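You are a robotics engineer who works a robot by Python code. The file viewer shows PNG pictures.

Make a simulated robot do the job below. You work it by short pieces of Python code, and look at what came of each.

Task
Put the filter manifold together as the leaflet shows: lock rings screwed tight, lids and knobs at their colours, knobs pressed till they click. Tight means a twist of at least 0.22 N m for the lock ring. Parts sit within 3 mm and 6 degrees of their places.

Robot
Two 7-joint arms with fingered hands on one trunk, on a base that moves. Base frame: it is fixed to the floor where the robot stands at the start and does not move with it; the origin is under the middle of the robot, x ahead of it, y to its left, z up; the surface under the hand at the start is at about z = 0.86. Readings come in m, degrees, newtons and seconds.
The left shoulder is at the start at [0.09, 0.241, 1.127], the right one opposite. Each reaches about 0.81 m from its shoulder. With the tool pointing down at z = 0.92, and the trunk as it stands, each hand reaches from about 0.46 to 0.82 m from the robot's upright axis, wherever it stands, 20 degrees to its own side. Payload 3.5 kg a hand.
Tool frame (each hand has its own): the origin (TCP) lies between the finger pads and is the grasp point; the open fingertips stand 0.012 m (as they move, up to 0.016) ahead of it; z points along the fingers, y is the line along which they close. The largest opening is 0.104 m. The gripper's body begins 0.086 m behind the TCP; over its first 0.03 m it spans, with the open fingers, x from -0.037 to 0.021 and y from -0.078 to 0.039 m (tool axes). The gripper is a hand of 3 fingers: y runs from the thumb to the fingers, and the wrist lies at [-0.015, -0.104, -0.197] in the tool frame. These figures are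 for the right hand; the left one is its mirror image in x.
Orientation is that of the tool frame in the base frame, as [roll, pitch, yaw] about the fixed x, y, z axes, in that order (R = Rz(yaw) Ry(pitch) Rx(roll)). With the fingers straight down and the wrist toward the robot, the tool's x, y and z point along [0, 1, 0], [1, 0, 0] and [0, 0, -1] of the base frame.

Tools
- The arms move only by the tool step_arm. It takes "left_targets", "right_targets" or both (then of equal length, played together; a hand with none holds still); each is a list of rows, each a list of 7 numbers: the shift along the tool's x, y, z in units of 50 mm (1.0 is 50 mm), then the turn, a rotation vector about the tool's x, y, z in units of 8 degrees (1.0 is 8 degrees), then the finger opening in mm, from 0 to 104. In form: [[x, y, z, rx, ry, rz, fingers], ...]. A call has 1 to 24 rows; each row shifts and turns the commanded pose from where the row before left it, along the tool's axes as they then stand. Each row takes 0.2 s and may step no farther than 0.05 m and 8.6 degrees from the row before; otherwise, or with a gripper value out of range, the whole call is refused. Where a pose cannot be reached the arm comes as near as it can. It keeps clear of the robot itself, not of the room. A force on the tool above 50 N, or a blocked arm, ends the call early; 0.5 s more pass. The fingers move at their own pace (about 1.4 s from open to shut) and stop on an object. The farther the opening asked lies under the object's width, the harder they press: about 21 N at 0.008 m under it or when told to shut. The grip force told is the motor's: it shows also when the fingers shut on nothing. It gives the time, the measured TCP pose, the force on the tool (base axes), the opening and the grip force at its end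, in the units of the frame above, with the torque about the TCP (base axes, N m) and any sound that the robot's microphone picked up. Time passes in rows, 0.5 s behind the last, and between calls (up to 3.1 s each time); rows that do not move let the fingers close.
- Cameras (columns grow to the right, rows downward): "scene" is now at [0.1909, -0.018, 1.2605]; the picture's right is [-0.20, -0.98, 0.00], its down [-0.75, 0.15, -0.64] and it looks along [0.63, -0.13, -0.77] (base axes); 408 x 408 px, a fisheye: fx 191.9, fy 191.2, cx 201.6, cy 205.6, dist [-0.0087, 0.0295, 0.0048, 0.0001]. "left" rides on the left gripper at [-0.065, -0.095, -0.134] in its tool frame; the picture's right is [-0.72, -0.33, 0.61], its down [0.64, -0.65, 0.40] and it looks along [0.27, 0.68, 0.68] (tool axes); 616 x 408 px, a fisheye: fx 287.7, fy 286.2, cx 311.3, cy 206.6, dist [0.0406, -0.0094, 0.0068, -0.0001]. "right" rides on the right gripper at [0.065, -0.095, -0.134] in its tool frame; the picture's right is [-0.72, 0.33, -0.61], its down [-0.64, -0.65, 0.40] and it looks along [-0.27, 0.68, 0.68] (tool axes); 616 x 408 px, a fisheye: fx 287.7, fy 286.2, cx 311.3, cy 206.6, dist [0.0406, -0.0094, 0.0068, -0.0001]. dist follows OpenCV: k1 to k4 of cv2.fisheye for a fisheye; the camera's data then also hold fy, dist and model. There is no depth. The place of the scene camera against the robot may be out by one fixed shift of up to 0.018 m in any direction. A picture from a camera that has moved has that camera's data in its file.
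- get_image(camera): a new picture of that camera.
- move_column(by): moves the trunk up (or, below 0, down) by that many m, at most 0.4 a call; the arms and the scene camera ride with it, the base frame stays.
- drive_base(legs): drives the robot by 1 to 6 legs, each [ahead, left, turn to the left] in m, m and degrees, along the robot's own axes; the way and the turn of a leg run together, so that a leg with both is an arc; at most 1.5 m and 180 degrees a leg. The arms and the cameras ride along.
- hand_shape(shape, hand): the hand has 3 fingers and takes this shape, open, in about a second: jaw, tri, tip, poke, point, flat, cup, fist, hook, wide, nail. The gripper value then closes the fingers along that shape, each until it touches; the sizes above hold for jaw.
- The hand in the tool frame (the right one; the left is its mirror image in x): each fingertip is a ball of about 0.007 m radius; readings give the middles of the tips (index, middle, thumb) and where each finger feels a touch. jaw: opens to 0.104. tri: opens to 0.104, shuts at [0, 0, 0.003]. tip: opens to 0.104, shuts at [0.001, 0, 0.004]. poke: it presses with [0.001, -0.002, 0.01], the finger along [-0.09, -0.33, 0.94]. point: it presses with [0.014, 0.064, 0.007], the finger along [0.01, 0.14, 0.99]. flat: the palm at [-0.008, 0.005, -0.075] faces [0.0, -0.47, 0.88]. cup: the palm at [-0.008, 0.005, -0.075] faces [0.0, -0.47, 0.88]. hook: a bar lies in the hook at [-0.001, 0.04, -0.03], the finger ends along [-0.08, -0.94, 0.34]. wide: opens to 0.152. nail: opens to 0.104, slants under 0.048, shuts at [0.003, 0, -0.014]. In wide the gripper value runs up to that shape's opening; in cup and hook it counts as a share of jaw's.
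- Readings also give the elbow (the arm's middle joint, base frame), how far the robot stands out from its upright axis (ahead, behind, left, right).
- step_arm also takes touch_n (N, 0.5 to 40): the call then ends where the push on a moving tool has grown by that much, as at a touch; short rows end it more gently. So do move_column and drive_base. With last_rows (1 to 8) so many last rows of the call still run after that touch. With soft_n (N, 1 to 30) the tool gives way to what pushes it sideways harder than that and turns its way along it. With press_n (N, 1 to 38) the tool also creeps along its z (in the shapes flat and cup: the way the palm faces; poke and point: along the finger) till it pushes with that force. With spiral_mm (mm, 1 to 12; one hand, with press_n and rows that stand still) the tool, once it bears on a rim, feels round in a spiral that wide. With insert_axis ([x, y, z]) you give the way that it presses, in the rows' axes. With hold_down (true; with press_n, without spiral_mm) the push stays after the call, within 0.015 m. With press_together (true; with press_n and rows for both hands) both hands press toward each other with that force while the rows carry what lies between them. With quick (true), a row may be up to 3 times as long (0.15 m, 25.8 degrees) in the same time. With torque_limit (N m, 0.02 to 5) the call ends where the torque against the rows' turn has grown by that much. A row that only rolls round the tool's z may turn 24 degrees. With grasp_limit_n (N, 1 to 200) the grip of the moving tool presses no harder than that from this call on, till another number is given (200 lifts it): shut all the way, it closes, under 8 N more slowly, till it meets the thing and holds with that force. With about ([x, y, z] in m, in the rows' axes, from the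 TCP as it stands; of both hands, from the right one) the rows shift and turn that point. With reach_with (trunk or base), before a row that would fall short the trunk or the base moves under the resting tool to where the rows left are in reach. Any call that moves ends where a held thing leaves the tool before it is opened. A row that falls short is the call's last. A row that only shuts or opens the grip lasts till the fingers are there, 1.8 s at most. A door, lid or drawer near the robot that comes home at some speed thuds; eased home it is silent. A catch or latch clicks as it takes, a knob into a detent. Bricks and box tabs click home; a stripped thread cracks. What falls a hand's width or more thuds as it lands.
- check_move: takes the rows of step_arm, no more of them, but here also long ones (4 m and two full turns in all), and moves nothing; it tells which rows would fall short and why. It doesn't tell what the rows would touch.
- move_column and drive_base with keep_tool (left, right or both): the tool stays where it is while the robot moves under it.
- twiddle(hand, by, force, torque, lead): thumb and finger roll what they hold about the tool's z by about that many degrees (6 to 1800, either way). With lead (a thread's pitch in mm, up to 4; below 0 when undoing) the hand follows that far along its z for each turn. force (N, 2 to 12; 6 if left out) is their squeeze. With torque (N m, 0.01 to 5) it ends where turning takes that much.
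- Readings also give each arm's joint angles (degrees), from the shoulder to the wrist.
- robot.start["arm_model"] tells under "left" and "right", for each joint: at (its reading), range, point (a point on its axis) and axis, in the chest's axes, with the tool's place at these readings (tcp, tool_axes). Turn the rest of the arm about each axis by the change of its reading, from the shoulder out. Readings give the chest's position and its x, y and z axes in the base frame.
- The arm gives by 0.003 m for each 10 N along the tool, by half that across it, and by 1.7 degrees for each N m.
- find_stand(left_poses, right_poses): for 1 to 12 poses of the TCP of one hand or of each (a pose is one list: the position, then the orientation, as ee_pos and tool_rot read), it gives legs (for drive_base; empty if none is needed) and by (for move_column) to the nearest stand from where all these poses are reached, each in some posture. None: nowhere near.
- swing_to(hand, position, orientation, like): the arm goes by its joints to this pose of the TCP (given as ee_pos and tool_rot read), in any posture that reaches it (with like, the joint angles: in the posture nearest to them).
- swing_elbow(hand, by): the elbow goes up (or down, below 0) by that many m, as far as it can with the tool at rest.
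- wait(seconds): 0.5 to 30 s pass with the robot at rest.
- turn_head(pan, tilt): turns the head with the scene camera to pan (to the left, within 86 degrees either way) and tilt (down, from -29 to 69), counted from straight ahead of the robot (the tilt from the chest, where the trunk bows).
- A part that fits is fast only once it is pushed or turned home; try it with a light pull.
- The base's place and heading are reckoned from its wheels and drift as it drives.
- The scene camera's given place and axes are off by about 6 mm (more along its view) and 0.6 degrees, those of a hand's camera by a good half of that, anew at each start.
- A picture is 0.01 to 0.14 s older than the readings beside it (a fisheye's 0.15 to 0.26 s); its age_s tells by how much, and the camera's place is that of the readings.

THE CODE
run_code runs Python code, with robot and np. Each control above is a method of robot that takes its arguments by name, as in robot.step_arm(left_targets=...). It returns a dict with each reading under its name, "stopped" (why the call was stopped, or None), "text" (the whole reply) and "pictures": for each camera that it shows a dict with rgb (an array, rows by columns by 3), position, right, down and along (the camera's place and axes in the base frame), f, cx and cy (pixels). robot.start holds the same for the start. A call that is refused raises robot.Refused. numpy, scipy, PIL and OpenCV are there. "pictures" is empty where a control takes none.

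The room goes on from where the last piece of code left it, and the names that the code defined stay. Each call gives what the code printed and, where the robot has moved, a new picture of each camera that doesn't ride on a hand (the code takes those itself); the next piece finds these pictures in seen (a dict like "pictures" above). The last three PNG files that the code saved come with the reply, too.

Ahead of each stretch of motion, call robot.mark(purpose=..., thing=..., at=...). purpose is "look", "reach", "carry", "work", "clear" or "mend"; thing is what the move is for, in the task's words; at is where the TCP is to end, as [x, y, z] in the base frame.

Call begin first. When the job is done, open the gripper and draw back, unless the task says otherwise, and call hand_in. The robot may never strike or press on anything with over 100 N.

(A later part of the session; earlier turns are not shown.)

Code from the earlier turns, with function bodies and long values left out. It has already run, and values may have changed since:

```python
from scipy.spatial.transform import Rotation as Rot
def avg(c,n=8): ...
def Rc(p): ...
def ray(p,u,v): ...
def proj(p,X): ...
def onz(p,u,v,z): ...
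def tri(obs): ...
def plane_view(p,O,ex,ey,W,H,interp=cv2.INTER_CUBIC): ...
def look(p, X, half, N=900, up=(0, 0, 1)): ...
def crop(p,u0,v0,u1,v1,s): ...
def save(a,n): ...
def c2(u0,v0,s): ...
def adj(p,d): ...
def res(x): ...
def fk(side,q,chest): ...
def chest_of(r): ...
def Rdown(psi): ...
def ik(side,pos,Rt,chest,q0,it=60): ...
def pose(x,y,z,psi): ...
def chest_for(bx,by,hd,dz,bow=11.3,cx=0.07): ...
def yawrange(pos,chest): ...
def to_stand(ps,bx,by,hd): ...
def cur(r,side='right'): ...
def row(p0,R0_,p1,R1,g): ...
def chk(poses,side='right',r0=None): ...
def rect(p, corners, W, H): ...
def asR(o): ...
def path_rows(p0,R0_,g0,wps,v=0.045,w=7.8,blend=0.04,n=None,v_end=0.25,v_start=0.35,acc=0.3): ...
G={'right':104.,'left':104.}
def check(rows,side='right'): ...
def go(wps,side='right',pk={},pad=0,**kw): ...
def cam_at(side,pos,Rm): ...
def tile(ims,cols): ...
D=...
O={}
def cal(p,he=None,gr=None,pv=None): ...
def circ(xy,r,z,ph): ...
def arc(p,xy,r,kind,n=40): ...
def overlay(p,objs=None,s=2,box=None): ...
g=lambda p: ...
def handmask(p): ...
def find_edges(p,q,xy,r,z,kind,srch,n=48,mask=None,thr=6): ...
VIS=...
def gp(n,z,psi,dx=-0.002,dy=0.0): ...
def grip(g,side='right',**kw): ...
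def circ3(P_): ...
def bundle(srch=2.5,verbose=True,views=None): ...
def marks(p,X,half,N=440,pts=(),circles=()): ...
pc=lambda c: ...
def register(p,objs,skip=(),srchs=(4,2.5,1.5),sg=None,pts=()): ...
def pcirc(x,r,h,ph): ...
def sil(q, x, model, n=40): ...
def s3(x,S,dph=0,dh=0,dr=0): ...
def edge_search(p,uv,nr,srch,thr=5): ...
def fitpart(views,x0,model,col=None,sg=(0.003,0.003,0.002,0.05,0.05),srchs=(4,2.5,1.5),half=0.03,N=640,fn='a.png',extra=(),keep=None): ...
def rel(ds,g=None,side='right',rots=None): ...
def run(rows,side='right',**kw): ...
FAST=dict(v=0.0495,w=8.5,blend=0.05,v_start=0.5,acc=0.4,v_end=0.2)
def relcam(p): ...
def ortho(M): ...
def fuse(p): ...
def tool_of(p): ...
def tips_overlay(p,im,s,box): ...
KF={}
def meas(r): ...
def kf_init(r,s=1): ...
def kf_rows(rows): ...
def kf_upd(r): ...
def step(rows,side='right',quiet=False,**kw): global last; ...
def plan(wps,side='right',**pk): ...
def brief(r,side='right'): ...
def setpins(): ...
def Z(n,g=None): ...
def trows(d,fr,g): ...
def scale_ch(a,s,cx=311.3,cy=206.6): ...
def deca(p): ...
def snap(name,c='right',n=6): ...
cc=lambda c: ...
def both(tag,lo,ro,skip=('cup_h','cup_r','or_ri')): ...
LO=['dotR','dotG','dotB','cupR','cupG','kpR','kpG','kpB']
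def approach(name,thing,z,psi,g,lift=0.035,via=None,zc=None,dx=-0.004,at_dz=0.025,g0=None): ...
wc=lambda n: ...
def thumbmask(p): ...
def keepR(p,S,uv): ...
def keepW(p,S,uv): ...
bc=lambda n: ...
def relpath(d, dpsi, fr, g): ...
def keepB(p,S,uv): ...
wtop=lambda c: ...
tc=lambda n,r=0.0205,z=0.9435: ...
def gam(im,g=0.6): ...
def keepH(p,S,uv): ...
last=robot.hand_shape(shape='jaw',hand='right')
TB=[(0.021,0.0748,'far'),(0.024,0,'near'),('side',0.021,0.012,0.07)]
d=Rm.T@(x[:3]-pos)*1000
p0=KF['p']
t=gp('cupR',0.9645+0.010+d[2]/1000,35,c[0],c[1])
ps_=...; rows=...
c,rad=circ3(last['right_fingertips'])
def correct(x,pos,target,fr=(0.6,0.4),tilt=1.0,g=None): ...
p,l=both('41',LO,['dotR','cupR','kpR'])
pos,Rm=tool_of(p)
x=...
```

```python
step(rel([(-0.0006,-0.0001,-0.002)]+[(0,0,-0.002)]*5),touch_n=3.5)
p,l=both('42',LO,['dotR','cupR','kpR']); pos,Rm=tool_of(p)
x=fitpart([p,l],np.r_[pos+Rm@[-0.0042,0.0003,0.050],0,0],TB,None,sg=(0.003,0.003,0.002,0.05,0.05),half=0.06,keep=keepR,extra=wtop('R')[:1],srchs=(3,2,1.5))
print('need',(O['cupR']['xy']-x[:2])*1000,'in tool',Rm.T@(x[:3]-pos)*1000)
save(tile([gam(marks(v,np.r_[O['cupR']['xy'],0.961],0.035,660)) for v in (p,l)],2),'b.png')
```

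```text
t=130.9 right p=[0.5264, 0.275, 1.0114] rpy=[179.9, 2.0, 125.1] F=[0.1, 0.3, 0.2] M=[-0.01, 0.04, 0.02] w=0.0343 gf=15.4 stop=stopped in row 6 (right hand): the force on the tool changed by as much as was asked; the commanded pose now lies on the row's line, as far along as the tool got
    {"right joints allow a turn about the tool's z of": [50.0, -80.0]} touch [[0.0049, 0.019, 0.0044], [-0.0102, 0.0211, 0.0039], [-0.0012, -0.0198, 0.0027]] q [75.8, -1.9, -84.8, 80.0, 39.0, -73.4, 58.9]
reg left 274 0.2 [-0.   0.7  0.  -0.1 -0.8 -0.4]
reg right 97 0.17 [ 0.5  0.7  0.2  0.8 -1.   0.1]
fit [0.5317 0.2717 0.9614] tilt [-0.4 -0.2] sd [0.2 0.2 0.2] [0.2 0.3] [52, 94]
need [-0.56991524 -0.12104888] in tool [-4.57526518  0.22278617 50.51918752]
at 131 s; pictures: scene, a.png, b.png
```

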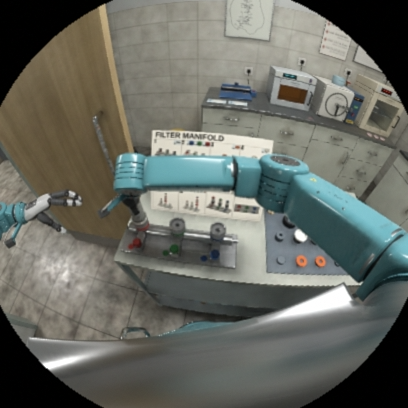

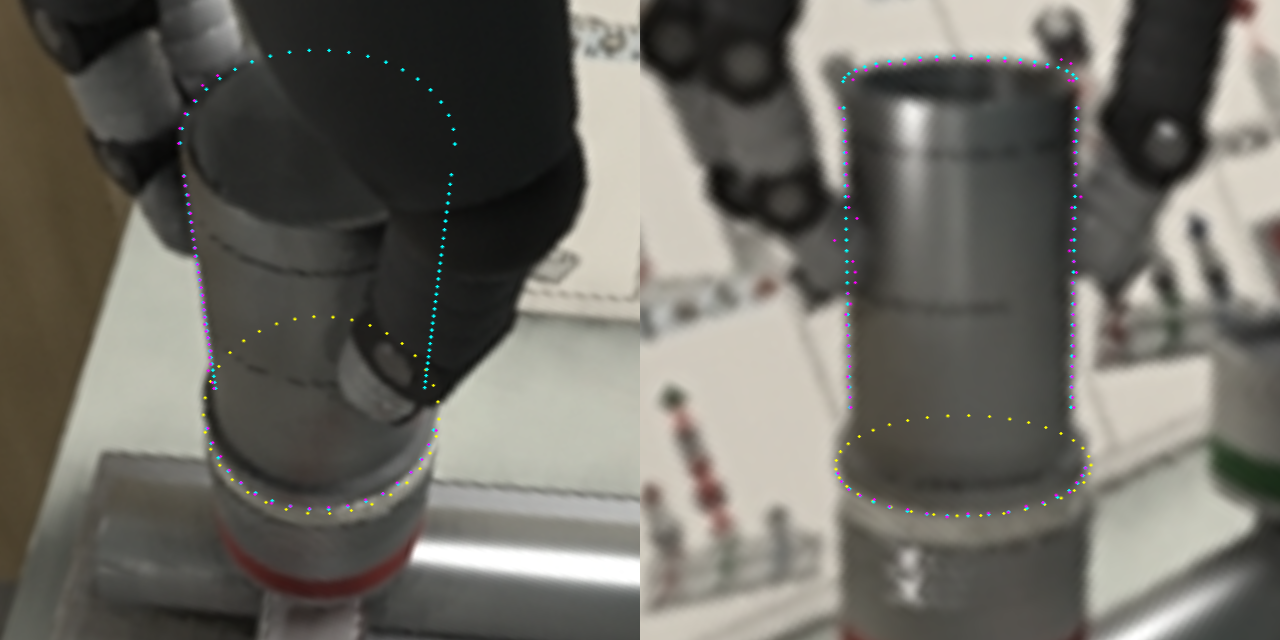

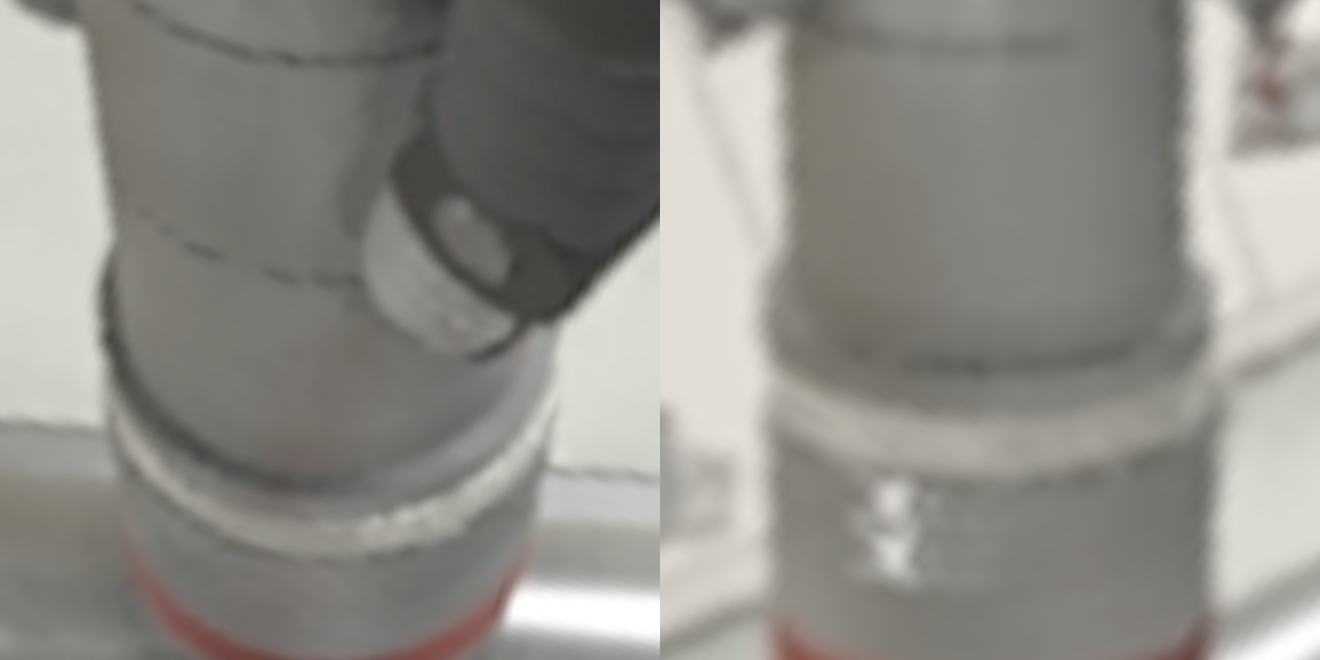

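```python
O['tube2']['gone']=True
robot.mark(purpose='clear',thing='tube',at=[0.526,0.275,1.07])
grip(62)
p,l=both('43',LO,['dotR','cupR','kpR']); pos,Rm=tool_of(p)
xt=fitpart([p,l],np.r_[O['cupR']['xy'],0.9615,0,0],TB,None,sg=(0.003,0.003,0.001,0.02,0.02),half=0.06,keep=keepR,extra=wtop('R')[:1],srchs=(3,2,1.5),fn='c.png')
print('tube off',(xt[:2]-O['cupR']['xy'])*1000)
p0=KF['p']; t=gp('ring1',0.922,45,-0.002)
rows,ps_=plan([(p0+[0,0,0.075],KF['R'],62),((0.51,0.10,1.065),38,70),((0.52,-0.15,1.0),43,76),(t+[-0.005,0.005,0.045],45,76),(t,45,76)],**{**FAST,'blend':0.035}); print(len(rows)); print(np.array([q[0] for q in ps_]).round(3))
robot.mark(purpose='reach',thing='lock ring',at=(t-[0,0,0.028]).tolist())
run(rows+Z(2,76))
p=snap('R44'); register(p,['ring1','wh2','wh3','or2','lidB'],srchs=(5,3,1.5)); pos,Rm=tool_of(p)
d=Rm.T@(np.r_[O['ring1']['xy'],D['ring_z']]-pos)*1000; print('top in tool',d)
save(overlay(p,[n for n in O if not O[n].get('gone')]),'b.png')
```

```text
t=132.3 right p=[0.5264, 0.2749, 1.0112] rpy=[179.9, 2.0, 125.1] F=[0.01, 0.15, 0.31] M=[-0.01, -0.01, 0.0] w=0.0602 gf=0.1 stop=None
    {"right joints allow a turn about the tool's z of": [50.0, -80.0]} touch None q [75.8, -1.9, -84.8, 80.0, 39.0, -73.4, 58.9]
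    off cmd [ 0.  -0.1 -0.1] [-0.  0.  0.]
reg left 273 0.2 [-0.1  0.7  0.1 -0.1 -1.  -0.6]
reg right 97 0.16 [ 0.5  0.6  0.3  0.4 -0.8  0.5]
fit [0.5316 0.2715 0.9612] tilt [ 0.  -0.1] sd [0.2 0.2 0.2] [0.2 0.3] [47, 97]
tube off [ 0.47251272 -0.00164178]
16
[[ 0.528  0.275  1.034]
 [ 0.527  0.269  1.074]
 [ 0.523  0.225  1.08 ]
 [ 0.518  0.18   1.074]
 [ 0.513  0.134  1.069]
 [ 0.511  0.089  1.062]
 [ 0.512  0.044  1.05 ]
 [ 0.514 -0.     1.039]
 [ 0.516 -0.045  1.027]
 [ 0.518 -0.09   1.016]
 [ 0.52  -0.134  1.004]
 [ 0.529 -0.177  0.992]
 [ 0.542 -0.22   0.979]
 [ 0.554 -0.257  0.957]
 [ 0.558 -0.264  0.931]
 [ 0.559 -0.265  0.922]]
t=136.2 right p=[0.5594, -0.2651, 0.9222] rpy=[179.9, -0.2, 134.9] F=[0.32, -0.1, -0.31] M=[-0.02, -0.02, 0.01] w=0.075 gf=0.0 stop=None
    {"right joints allow a turn about the tool's z of": [0.0, -150.0]} touch None q [53.7, 79.7, -78.2, 94.4, 103.5, -29.6, -35.5]
    off cmd [-0.2 -0.4 -1.1] [ 0.15  0.08 -0.13]
reg right 113 0.16 [-0.7  0.4 -0.2  0.  -0.7  0.7]
top in tool [-3.20752314 -0.17440493 27.33977352]
at 136 s; pictures: scene, c.png, b.png
```

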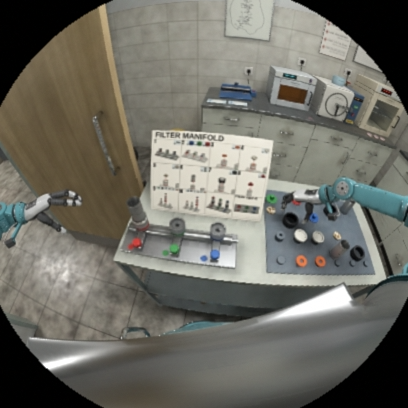

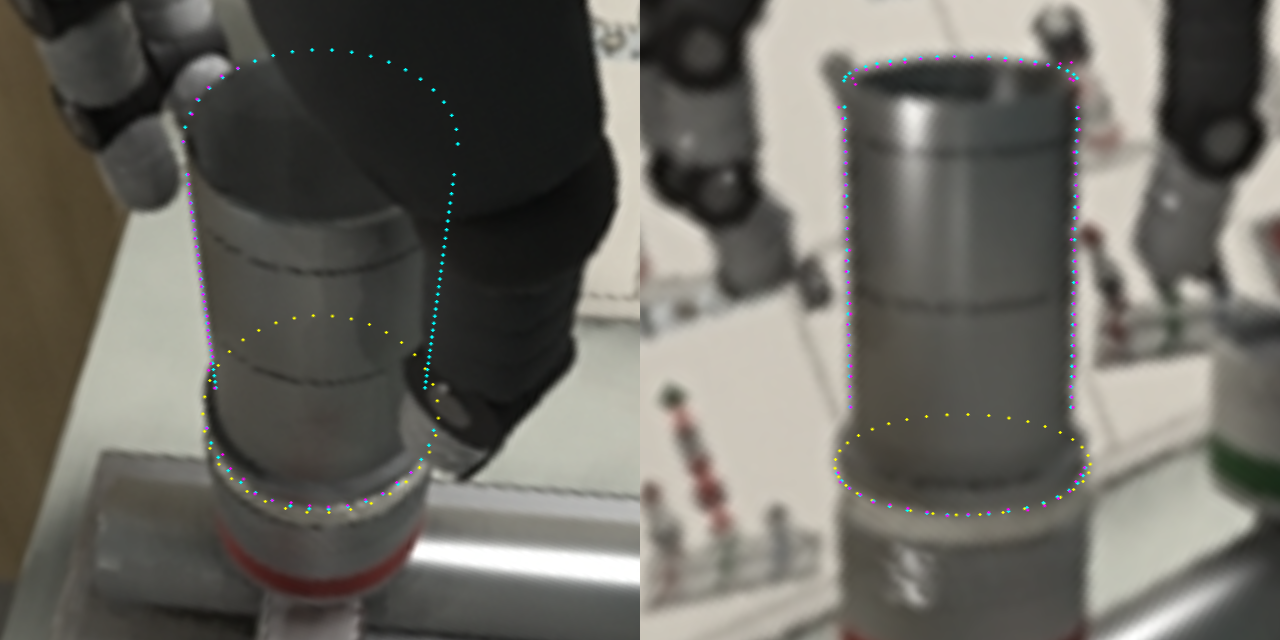

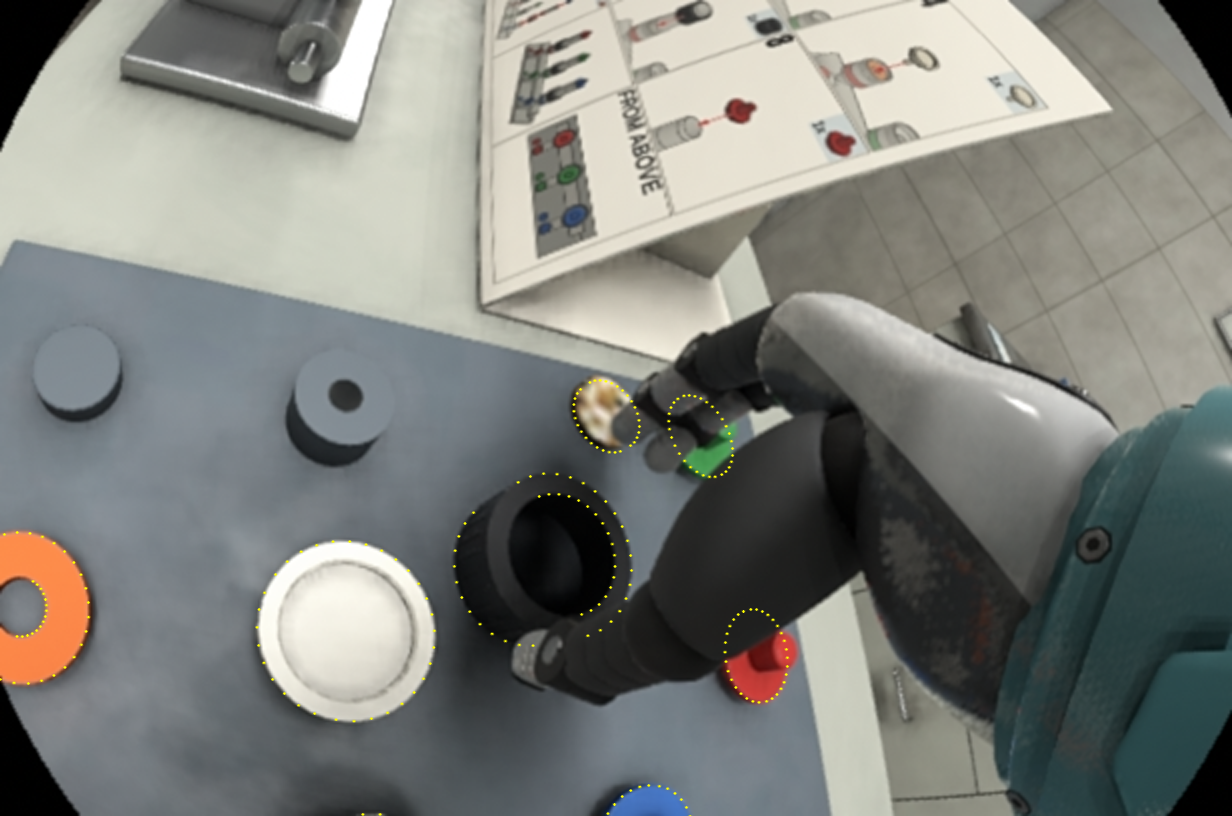

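```python
VIS['R44']=['ring1','wh2','or2','lidB']
run(trows((-1.7,-0.3,28.7),[0.5,0.35,0.15],72)+Z(1,42),grasp_limit_n=18)
c,rad=circ3(last['right_fingertips']); print(last['right_fingertips'],c,rad); assert 0.031<rad<0.038 and all(t is not None for t in last['right_touch'])
p0=KF['p']; t=gp(xt[:2],1.073,100,c[0],c[1])
rows,ps_=plan([(p0+[-0.005,0,0.075],45,42),((0.515,-0.13,1.03),58,42),((0.51,0.10,1.085),82,42),(t+[-0.002,-0.02,0.014],100,42),(t,100,42)],**{**FAST,'v_start':0.3}); print(len(rows),check(rows)); print(np.array([q[0] for q in ps_]).round(3))
robot.mark(purpose='carry',thing='lock ring',at=[0.531,0.2715,0.972])
run(rows+Z(2)); c,rad=circ3(last['right_fingertips']); print(t,c,rad)
p,l=both('45',LO,['dotR','cupR','kpR','kpG','cupG']); pos,Rm=tool_of(p)
RG=[(0.0296,0,'far'),(0.0296,-0.0275,'near'),('side',0.0296,-0.025,-0.003)]
x=fitpart([p,l],np.r_[pos+Rm@[c[0],c[1],-0.0015],0,0],RG,None,sg=(0.002,0.002,0.002,0.05,0.05),half=0.06,keep=keepR,extra=[(xt[:2],0.021,1.036)],srchs=(4,2.5,1.5))
print('need',(xt[:2]-x[:2])*1000,'in tool',Rm.T@(x[:3]-pos)*1000)
save(overlay(p,[n for n in O if not O[n].get('gone')]),'b.png')
```

```text
t=138.2 right p=[0.5611, -0.2664, 0.8922] rpy=[179.9, -0.2, 134.9] F=[0.3, 0.2, 0.3] M=[0.0, 0.01, -0.01] w=0.0513 gf=17.5 stop=None
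    {"right joints allow a turn about the tool's z of": [0.0, -140.0]} touch [[0.0056, 0.0283, 0.0039], [-0.0099, 0.0264, 0.0043], [-0.0002, -0.0306, 0.0035]] q [54.3, 76.7, -82.8, 90.0, 107.7, -26.1, -40.9]
    off cmd [ 1.1  0.  -0.7] [ 0.06  0.01 -0.04]
[[0.0059, 0.0333, 0.0037], [-0.011, 0.0327, 0.0039], [-0.0001, -0.0357, 0.0025]] [-0.00134892 -0.00083053] 0.034891829947246315
15 every row is in reach
[[ 0.56  -0.267  0.907]
 [ 0.557 -0.264  0.941]
 [ 0.547 -0.237  0.979]
 [ 0.534 -0.194  1.001]
 [ 0.522 -0.15   1.02 ]
 [ 0.515 -0.104  1.036]
 [ 0.513 -0.056  1.048]
 [ 0.512 -0.007  1.059]
 [ 0.511  0.041  1.071]
 [ 0.511  0.089  1.081]
 [ 0.515  0.138  1.085]
 [ 0.52   0.187  1.086]
 [ 0.526  0.236  1.085]
 [ 0.529  0.264  1.079]
 [ 0.53   0.272  1.073]]
t=141.7 right p=[0.5301, 0.2714, 1.0729] rpy=[-179.8, 0.2, -169.9] F=[-0.13, 0.07, -0.46] M=[0.02, 0.02, 0.0] w=0.05 gf=17.8 stop=None
    {"right joints allow a turn about the tool's z of": [120.0, -20.0]} touch [[0.0065, 0.0282, 0.005], [-0.0098, 0.0272, 0.003], [-0.0003, -0.0312, 0.003]] q [82.8, -0.7, -76.0, 60.0, 93.6, -65.4, -35.2]
    off cmd [ 0.2 -0.1  0.2] [-0.17 -0.2   0.09]
[0.53008619 0.27212513 1.073     ] [-0.00245    -0.00151128] 0.03426939379654944
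reg left 274 0.19 [ 0.   0.1  0.2  0.3 -0.9 -0.9]
reg right 133 0.26 [-0.4 -0.6  1.1 -0.4  0.8  1.8]
fit [0.5302 0.2712 1.0736] tilt [ 0.8 -0.7] sd [0.2 0.2 0.2] [0.4 0.5] [35, 53]
need [1.3190631  0.31136118] in tool [-0.47623786 -0.47857439 -0.00187837]
at 142 s; pictures: scene, a.png, b.png
```

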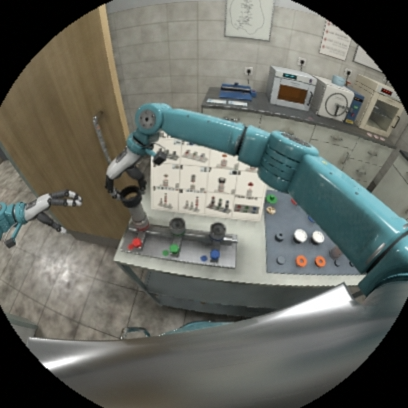

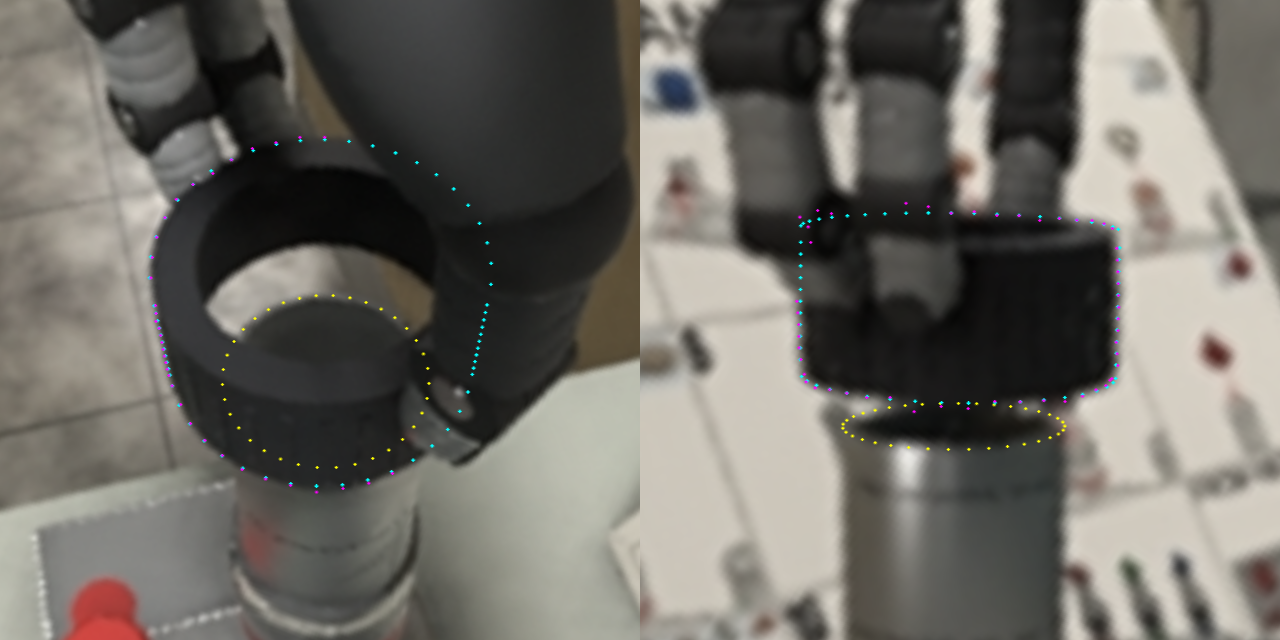

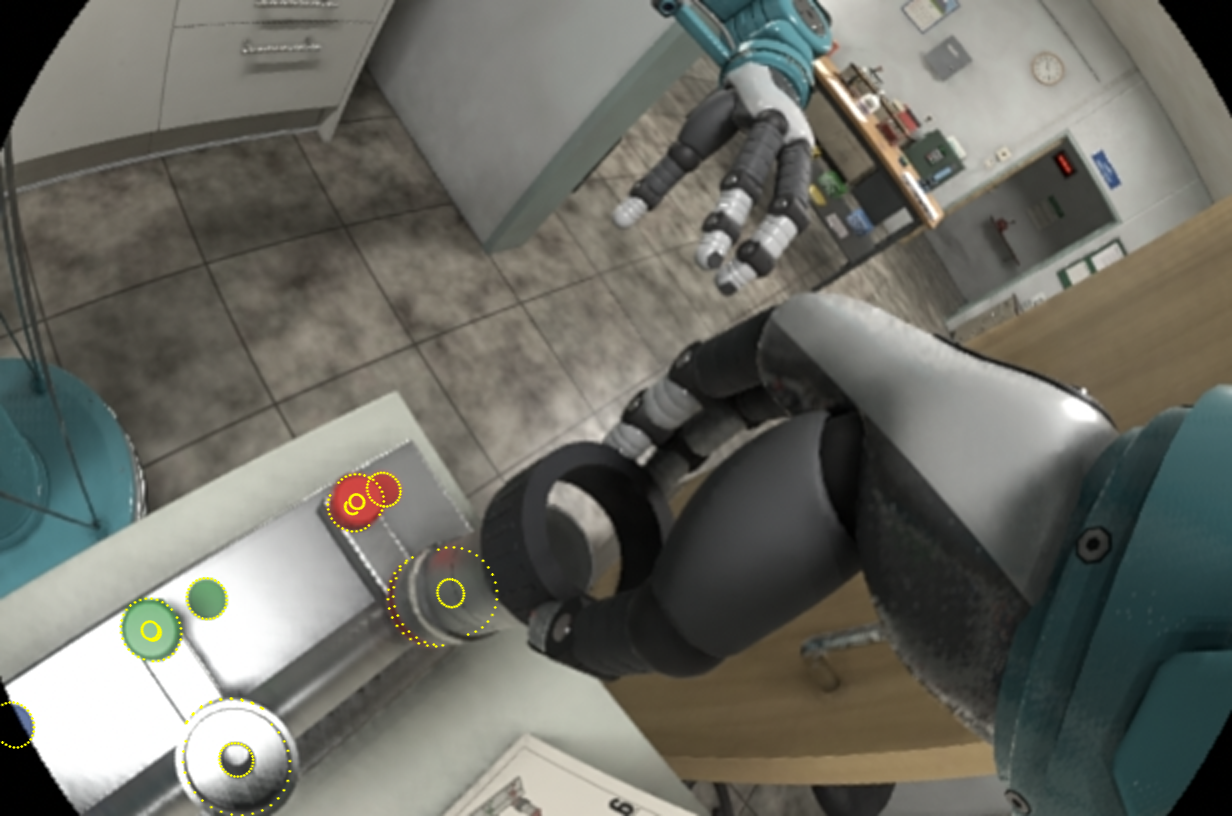

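```python
run(correct(x,pos,np.r_[xt[:2],1.0435],fr=(0.3,0.4,0.22,0.08),tilt=0.7)+Z(1))
RO=['dotR','kpR','kpG','dotG','cupR']
p,l=both('46',LO,RO); pos,Rm=tool_of(p)
x=fitpart([p,l],np.r_[pos+Rm@[-0.0005,-0.0005,0],0,0],RG,None,sg=(0.002,0.002,0.002,0.05,0.05),half=0.06,keep=keepR,extra=[(xt[:2],0.021,1.036)],srchs=(3,2,1.5))
print('need',(xt[:2]-x[:2])*1000,'in tool',Rm.T@(x[:3]-pos)*1000)
save(gam(marks(p,np.r_[xt[:2],1.036],0.035,900,circles=[(xt[:2],0.021,1.036),(x[:2],0.022,x[2])]),0.45),'b.png')
```

```text
t=142.9 right p=[0.5305, 0.2715, 1.043] rpy=[-179.5, -0.5, -170.1] F=[0.5, -0.4, 0.1] M=[-0.02, -0.02, 0.0] w=0.05 gf=17.9 stop=None
    {"right joints allow a turn about the tool's z of": [120.0, -20.0]} touch [[0.006, 0.0284, 0.0044], [-0.0103, 0.026, 0.0037], [0.0001, -0.0304, 0.003]] q [80.0, -1.7, -76.6, 57.3, 92.7, -64.0, -37.7]
    off cmd [-0.1 -0.3  0.9] [ 0.02 -0.06 -0.03]
reg left 277 0.19 [-0.1  0.2  0.2  0.1 -1.  -1. ]
reg right 155 0.23 [0.1 0.6 0.8 1.8 0.2 1.2]
fit [0.5315 0.2719 1.0443] tilt [0.2 0. ] sd [0.2 0.2 0.2] [0.5 0.5] [36, 60]
need [ 0.04670536 -0.3191476 ] in tool [-0.24421906 -0.87296748 -0.21872244]
at 143 s; pictures: scene, a.png, b.png
```

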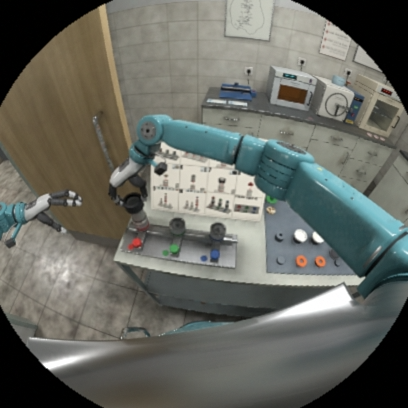

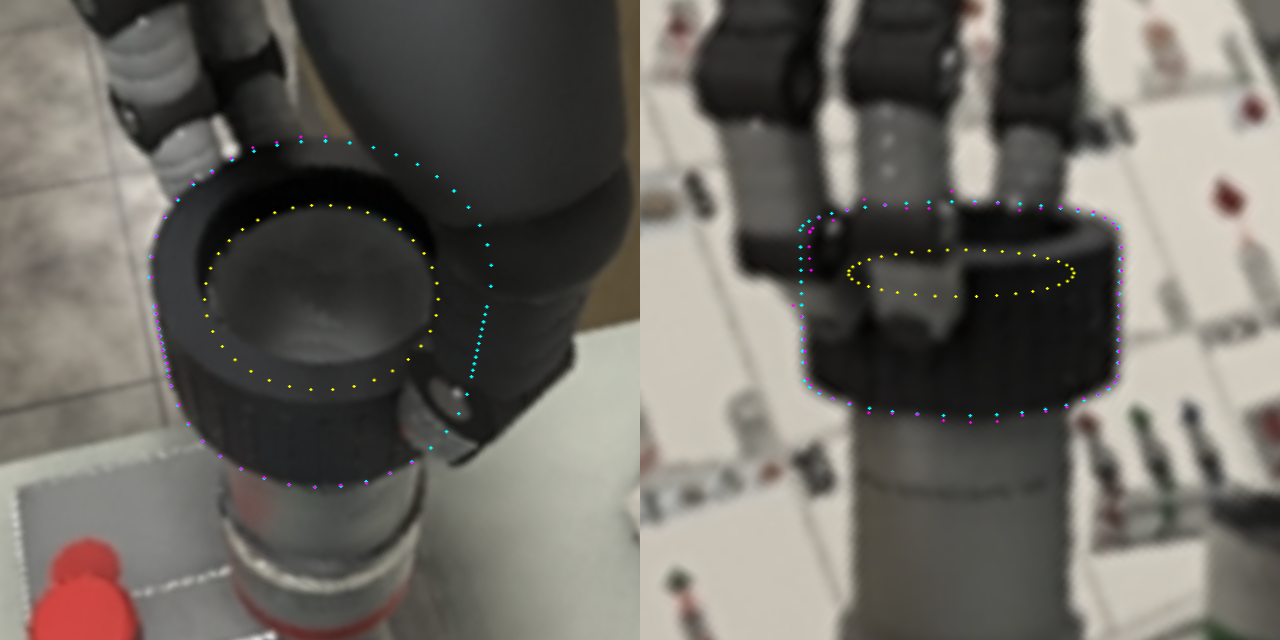

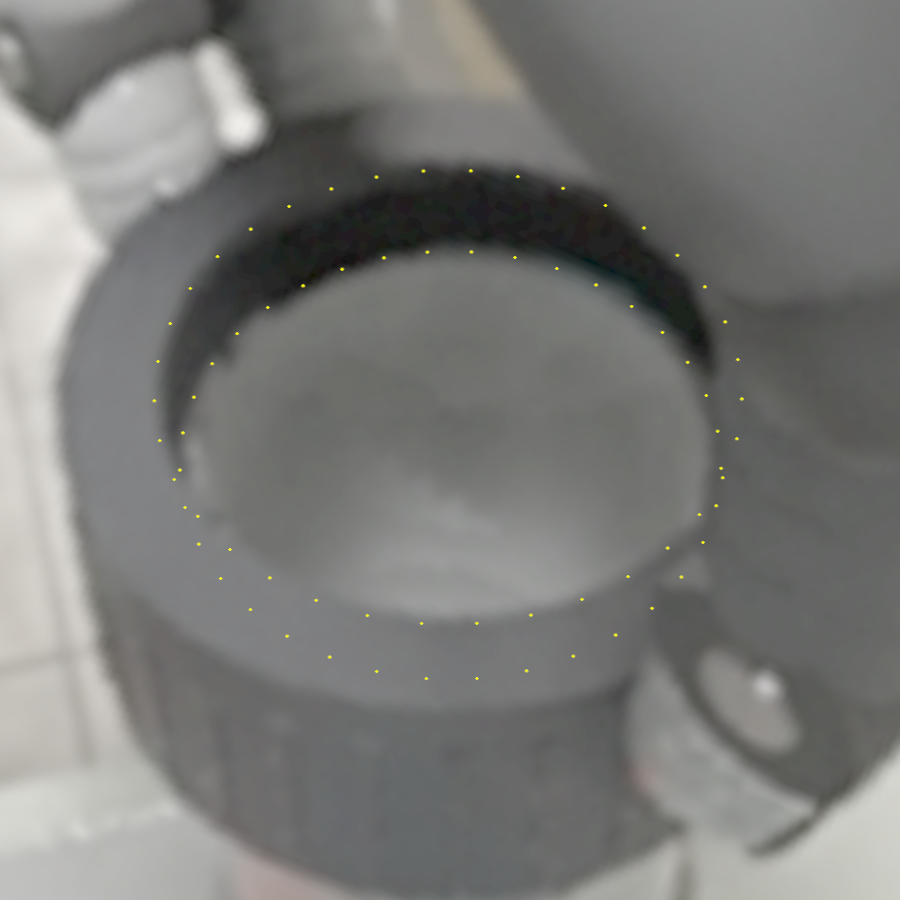

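```python
run(rel([(0,-0.0003,-0.003)]+[(0,0,-0.003)]*3+[(-0.00005,0,-0.005)]*8+[(0,0,-0.003)]*8),touch_n=3)
p,l=both('47',LO,RO); pos,Rm=tool_of(p)
x=fitpart([p,l],np.r_[pos+Rm@[-0.0003,-0.0008,0],0,0],RG[1:],None,sg=(0.002,0.002,0.002,0.05,0.05),half=0.06,keep=keepR,extra=[(O['cupR']['xy'],0.021,1.036)],srchs=(3,2,1.5))
print('need',(O['cupR']['xy']-x[:2])*1000,'in tool',Rm.T@(x[:3]-pos)*1000)
save(look(cal(l),np.r_[O['cupR']['xy'],1.0],0.09,1000),'b.png')
```

```text
t=147.3 right p=[0.531, 0.2728, 0.9762] rpy=[-179.6, -0.4, -170.1] F=[0.9, 0.2, 1.1] M=[0.06, 0.01, 0.03] w=0.0494 gf=18.0 stop=stopped in row 19 (right hand): the force on the tool changed by as much as was asked; the commanded pose now lies on the row's line, as far along as the tool got
    {"right joints allow a turn about the tool's z of": [120.0, -10.0]} touch [[0.0061, 0.0279, 0.0037], [-0.01, 0.0261, 0.0045], [0.0002, -0.0305, 0.0032]] q [77.1, -3.1, -85.8, 51.5, 99.0, -55.3, -44.4]
reg left 274 0.19 [-0.   0.2  0.  -0.  -0.9 -0.7]
reg right 147 0.2 [-0.1  0.  -0.3  0.8  0.4  1.8]
fit [0.5308 0.2716 0.9774] tilt [ 0.3 -0. ] sd [0.2 0.3 0.3] [1.3 0.7] [24, 41]
need [ 0.24258468 -0.09479557] in tool [-0.06606036 -1.24299599 -0.80311083]
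at 147 s; pictures: scene, a.png, b.png
```

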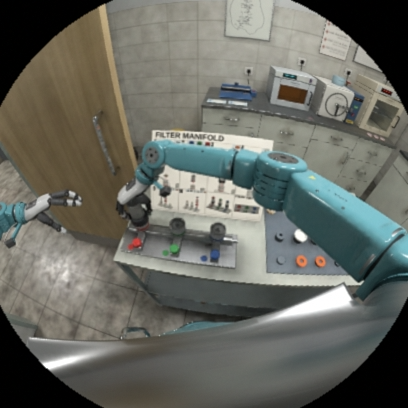

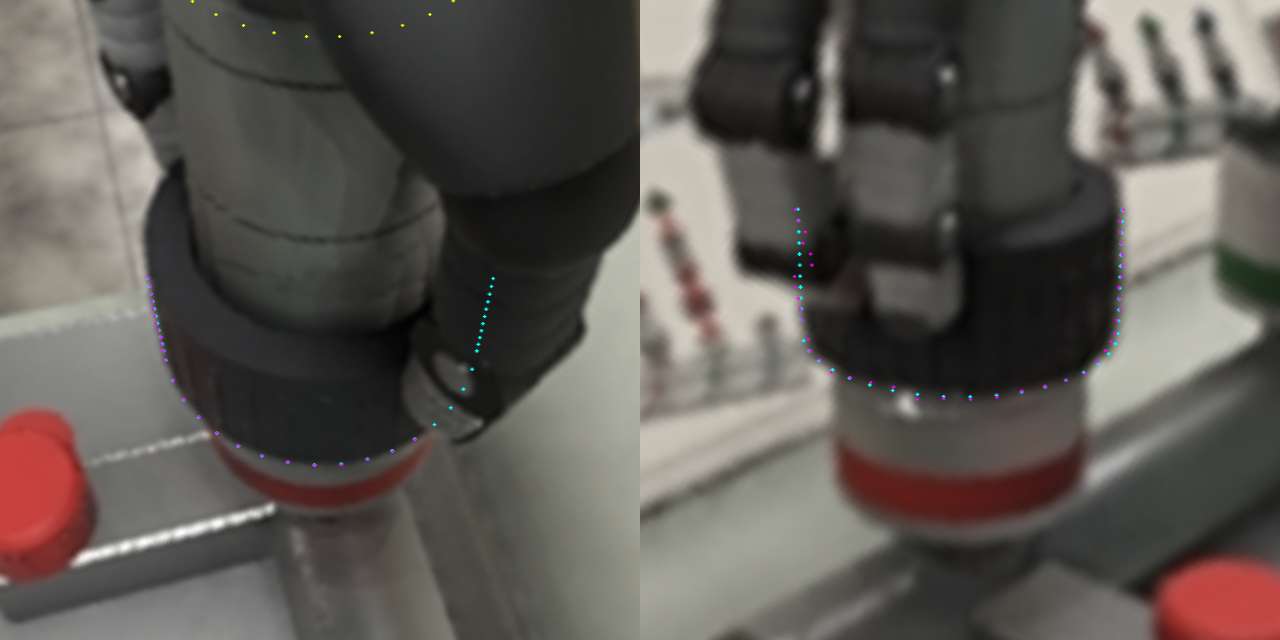

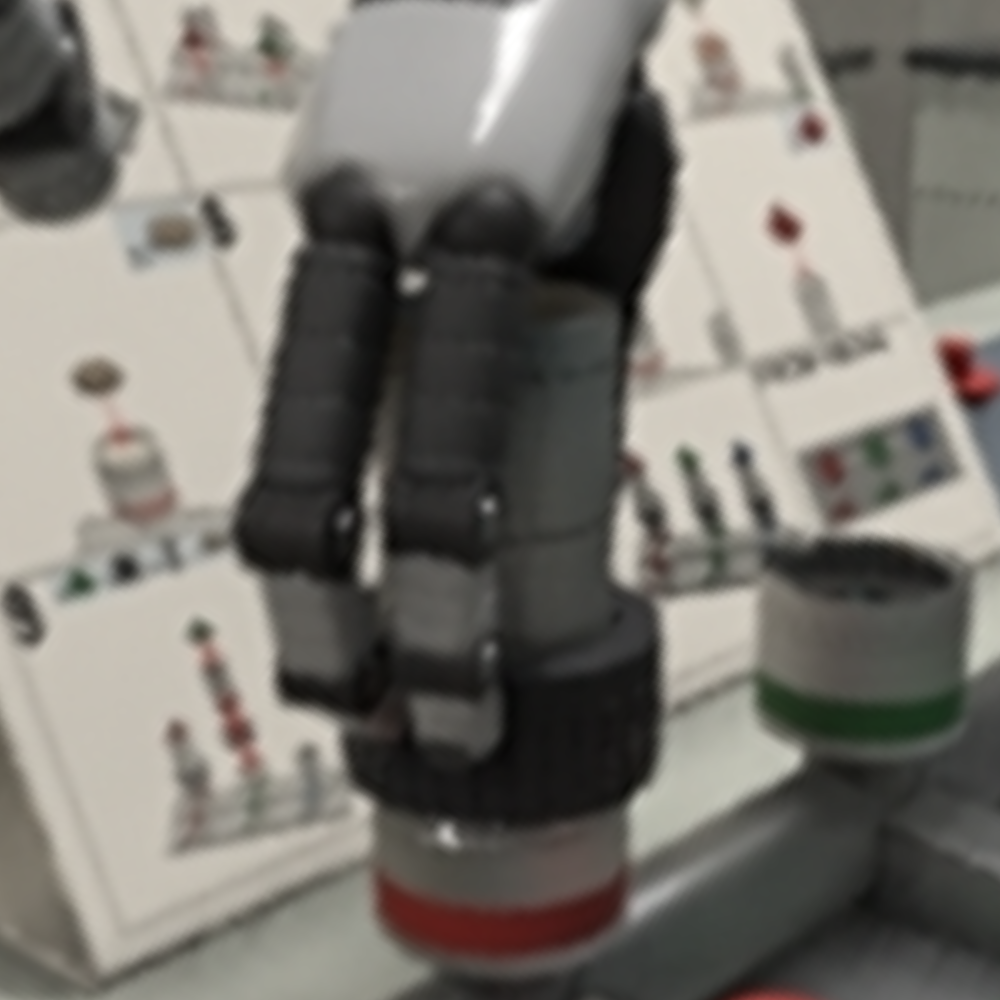

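```python
def psi_of(Rm): return np.degrees(np.arctan2(Rm[1,1],Rm[0,1]))
def turnrows(deg,cen,per=8.4,dz=0.0,g=None):
    p,Rm=cur(last); n=int(np.ceil(abs(deg)/per)); c=p+Rm@np.array([cen[0],cen[1],0]); rows=[]
    Rz=Rot.from_euler('z',-deg/n,degrees=True).as_matrix()
    for i in range(n):
        p1=c+Rz@(p-c)+[0,0,dz/n]; c=c+[0,0,dz/n]; R1=Rz@Rm; rows.append(row(p,Rm,p1,R1,G['right'] if g is None else g)); p,Rm=p1,R1
    return rows
O['ring1']['gone']=True
robot.mark(purpose='work',thing='lock ring',at=[0.531,0.2728,0.969])
rows=turnrows(108,(-0.0001,-0.0012)); print(check(rows))
r=step(rows,press_n=4,torque_limit=0.3)
def ringlook(tag,c,ro,fn='a.png',z0=None):
    p,l=both(tag,LO,ro); pos,Rm=tool_of(p)
    x=fitpart([p,l],np.r_[O['cup'+c]['xy'],z0 or pos[2]+0.0008,0,0],RG[1:],None,sg=(0.001,0.001,0.003,0.05,0.05),half=0.06,keep=keepR,extra=[(O['cup'+c]['xy'],0.021,1.036)],srchs=(3,2,1.5),fn=fn)
    d=Rm.T@(x[:3]-pos)*1000
    print('psi',round(psi_of(Rm),1),'off',((x[:2]-O['cup'+c]['xy'])*1000).round(1),'top in tool',d.round(1)); return p,l,x,d
p,l,x,d=ringlook('48','R',['dotR','kpR','cupR'])
save(look(cal(l),np.r_[O['cupR']['xy'],1.0],0.09,1000),'b.png')
```

```text
every row is in reach
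t=150.4 right p=[0.5332, 0.2706, 0.9743] rpy=[-179.8, -0.2, 81.9] F=[0.1, -0.3, 1.6] M=[-0.02, 0.0, 0.04] w=0.0496 gf=18.1 stop=None
    {"right joints allow a turn about the tool's z of": [10.0, -120.0]} touch [[0.0065, 0.0271, 0.0042], [-0.0087, 0.0262, 0.0035], [-0.0003, -0.0305, 0.003]] q [75.4, -15.3, -91.7, 62.3, 36.2, -89.5, 98.6]
reg left 271 0.18 [-0.6  0.4  0.3 -1.   0.3 -1.3]
reg right 97 0.22 [-1.1  0.2  1.1  0.3  2.4  1. ]
fit [0.5307 0.272  0.977 ] tilt [-1.1 -0.9] sd [0.4 0.4 0.5] [0.9 1.1] [23, 37]
psi -8.0 off [-0.4  0.5] top in tool [ 0.1 -1.9 -1.1]
at 150 s; pictures: scene, a.png, b.png
```

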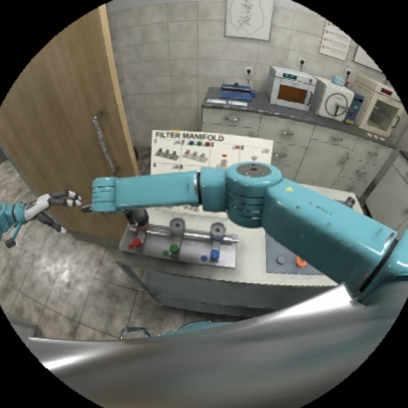

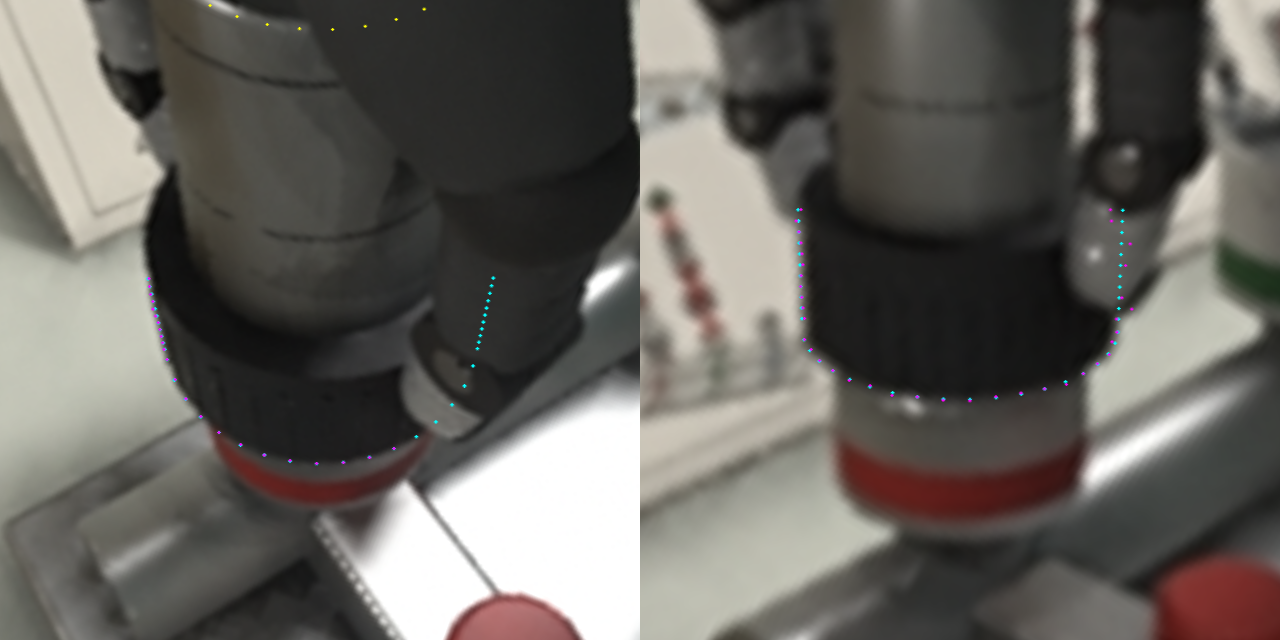

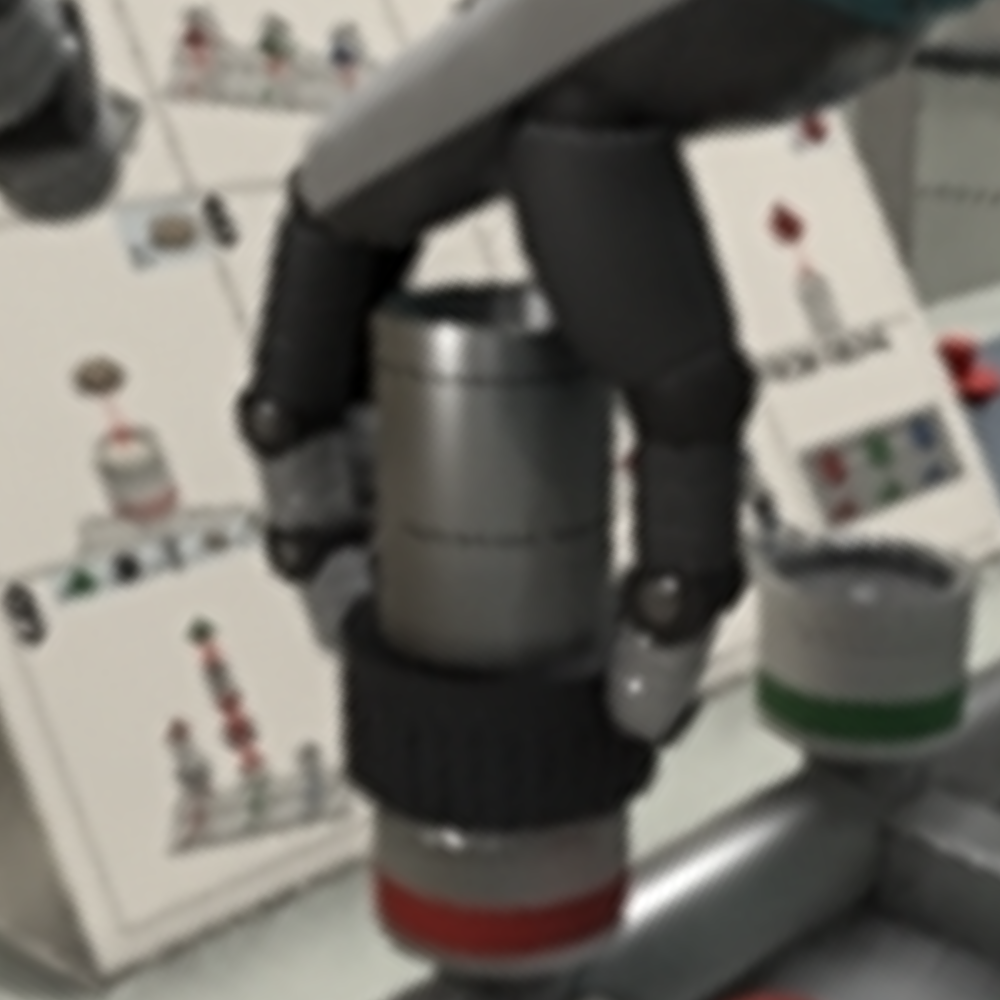

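```python
def regrip(c,d,back,ztop=-0.6):
    # d: ring top centre in the tool frame (mm); swing back by 'back' degrees and centre on the ring again
    n=int(np.ceil(back/23.5)); a=np.radians(-back); Rz=np.array([[np.cos(a),-np.sin(a)],[np.sin(a),np.cos(a)]])
    dn=Rz.T@d[:2]; sh=np.r_[dn-[-0.8,-1.3],d[2]-ztop]
    rows=Z(1,68)+[[0,0,0,0,0,-back/n/8,68]]*n+[[*(sh/50),0,0,0,62]]+Z(1,42)
    return run(rows)
def stroke(deg,per=8.4,tl=0.3,press=4):
    cen,rad=circ3(last['right_fingertips']); rows=turnrows(deg,(-0.0008,-0.0013),per); c=check(rows); assert 'every row' in c,c
    return step(rows,press_n=press,torque_limit=tl)
regrip('R',d,108)
r=stroke(108)
p,l,x,d=ringlook('49','R',['dotR','kpR','cupR'])
```

```text
t=154.1 right p=[0.5308, 0.2712, 0.9734] rpy=[179.6, -0.1, -170.3] F=[0.4, -0.3, -0.5] M=[-0.01, 0.03, 0.02] w=0.0524 gf=18.1 stop=None
    {"right joints allow a turn about the tool's z of": [120.0, -20.0]} touch [[0.0048, 0.028, 0.0039], [-0.0094, 0.0268, 0.0044], [0.0002, -0.0301, 0.0031]] q [76.3, -2.1, -85.3, 53.1, 97.9, -54.3, -43.7]
    off cmd [ 0.5 -0.9 -1.7] [ 0.12  0.04 -0.26]
t=157.1 right p=[0.5318, 0.2725, 0.9722] rpy=[179.6, -0.2, 82.1] F=[-0.5, -0.1, 3.5] M=[-0.01, 0.0, 0.02] w=0.0496 gf=18.1 stop=None
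    {"right joints allow a turn about the tool's z of": [10.0, -120.0]} touch [[0.0055, 0.0274, 0.0041], [-0.0113, 0.027, 0.0041], [-0.0006, -0.0305, 0.0027]] q [73.4, -15.6, -89.9, 62.1, 32.7, -90.2, 97.5]
reg left 271 0.18 [-0.4 -0.1  0.3 -0.3 -0.4 -1.3]
reg right 59 0.26 [ 0.3 -0.4 -0.4 -0.6 -0.1  0.6]
fit [0.5311 0.2715 0.9755] tilt [-0.1 -0. ] sd [0.4 0.3 0.5] [0.9 1.1] [23, 33]
psi -7.8 off [ 0. -0.] top in tool [-1.5 -1.5 -3.7]
at 157 s; pictures: scene, a.png
```

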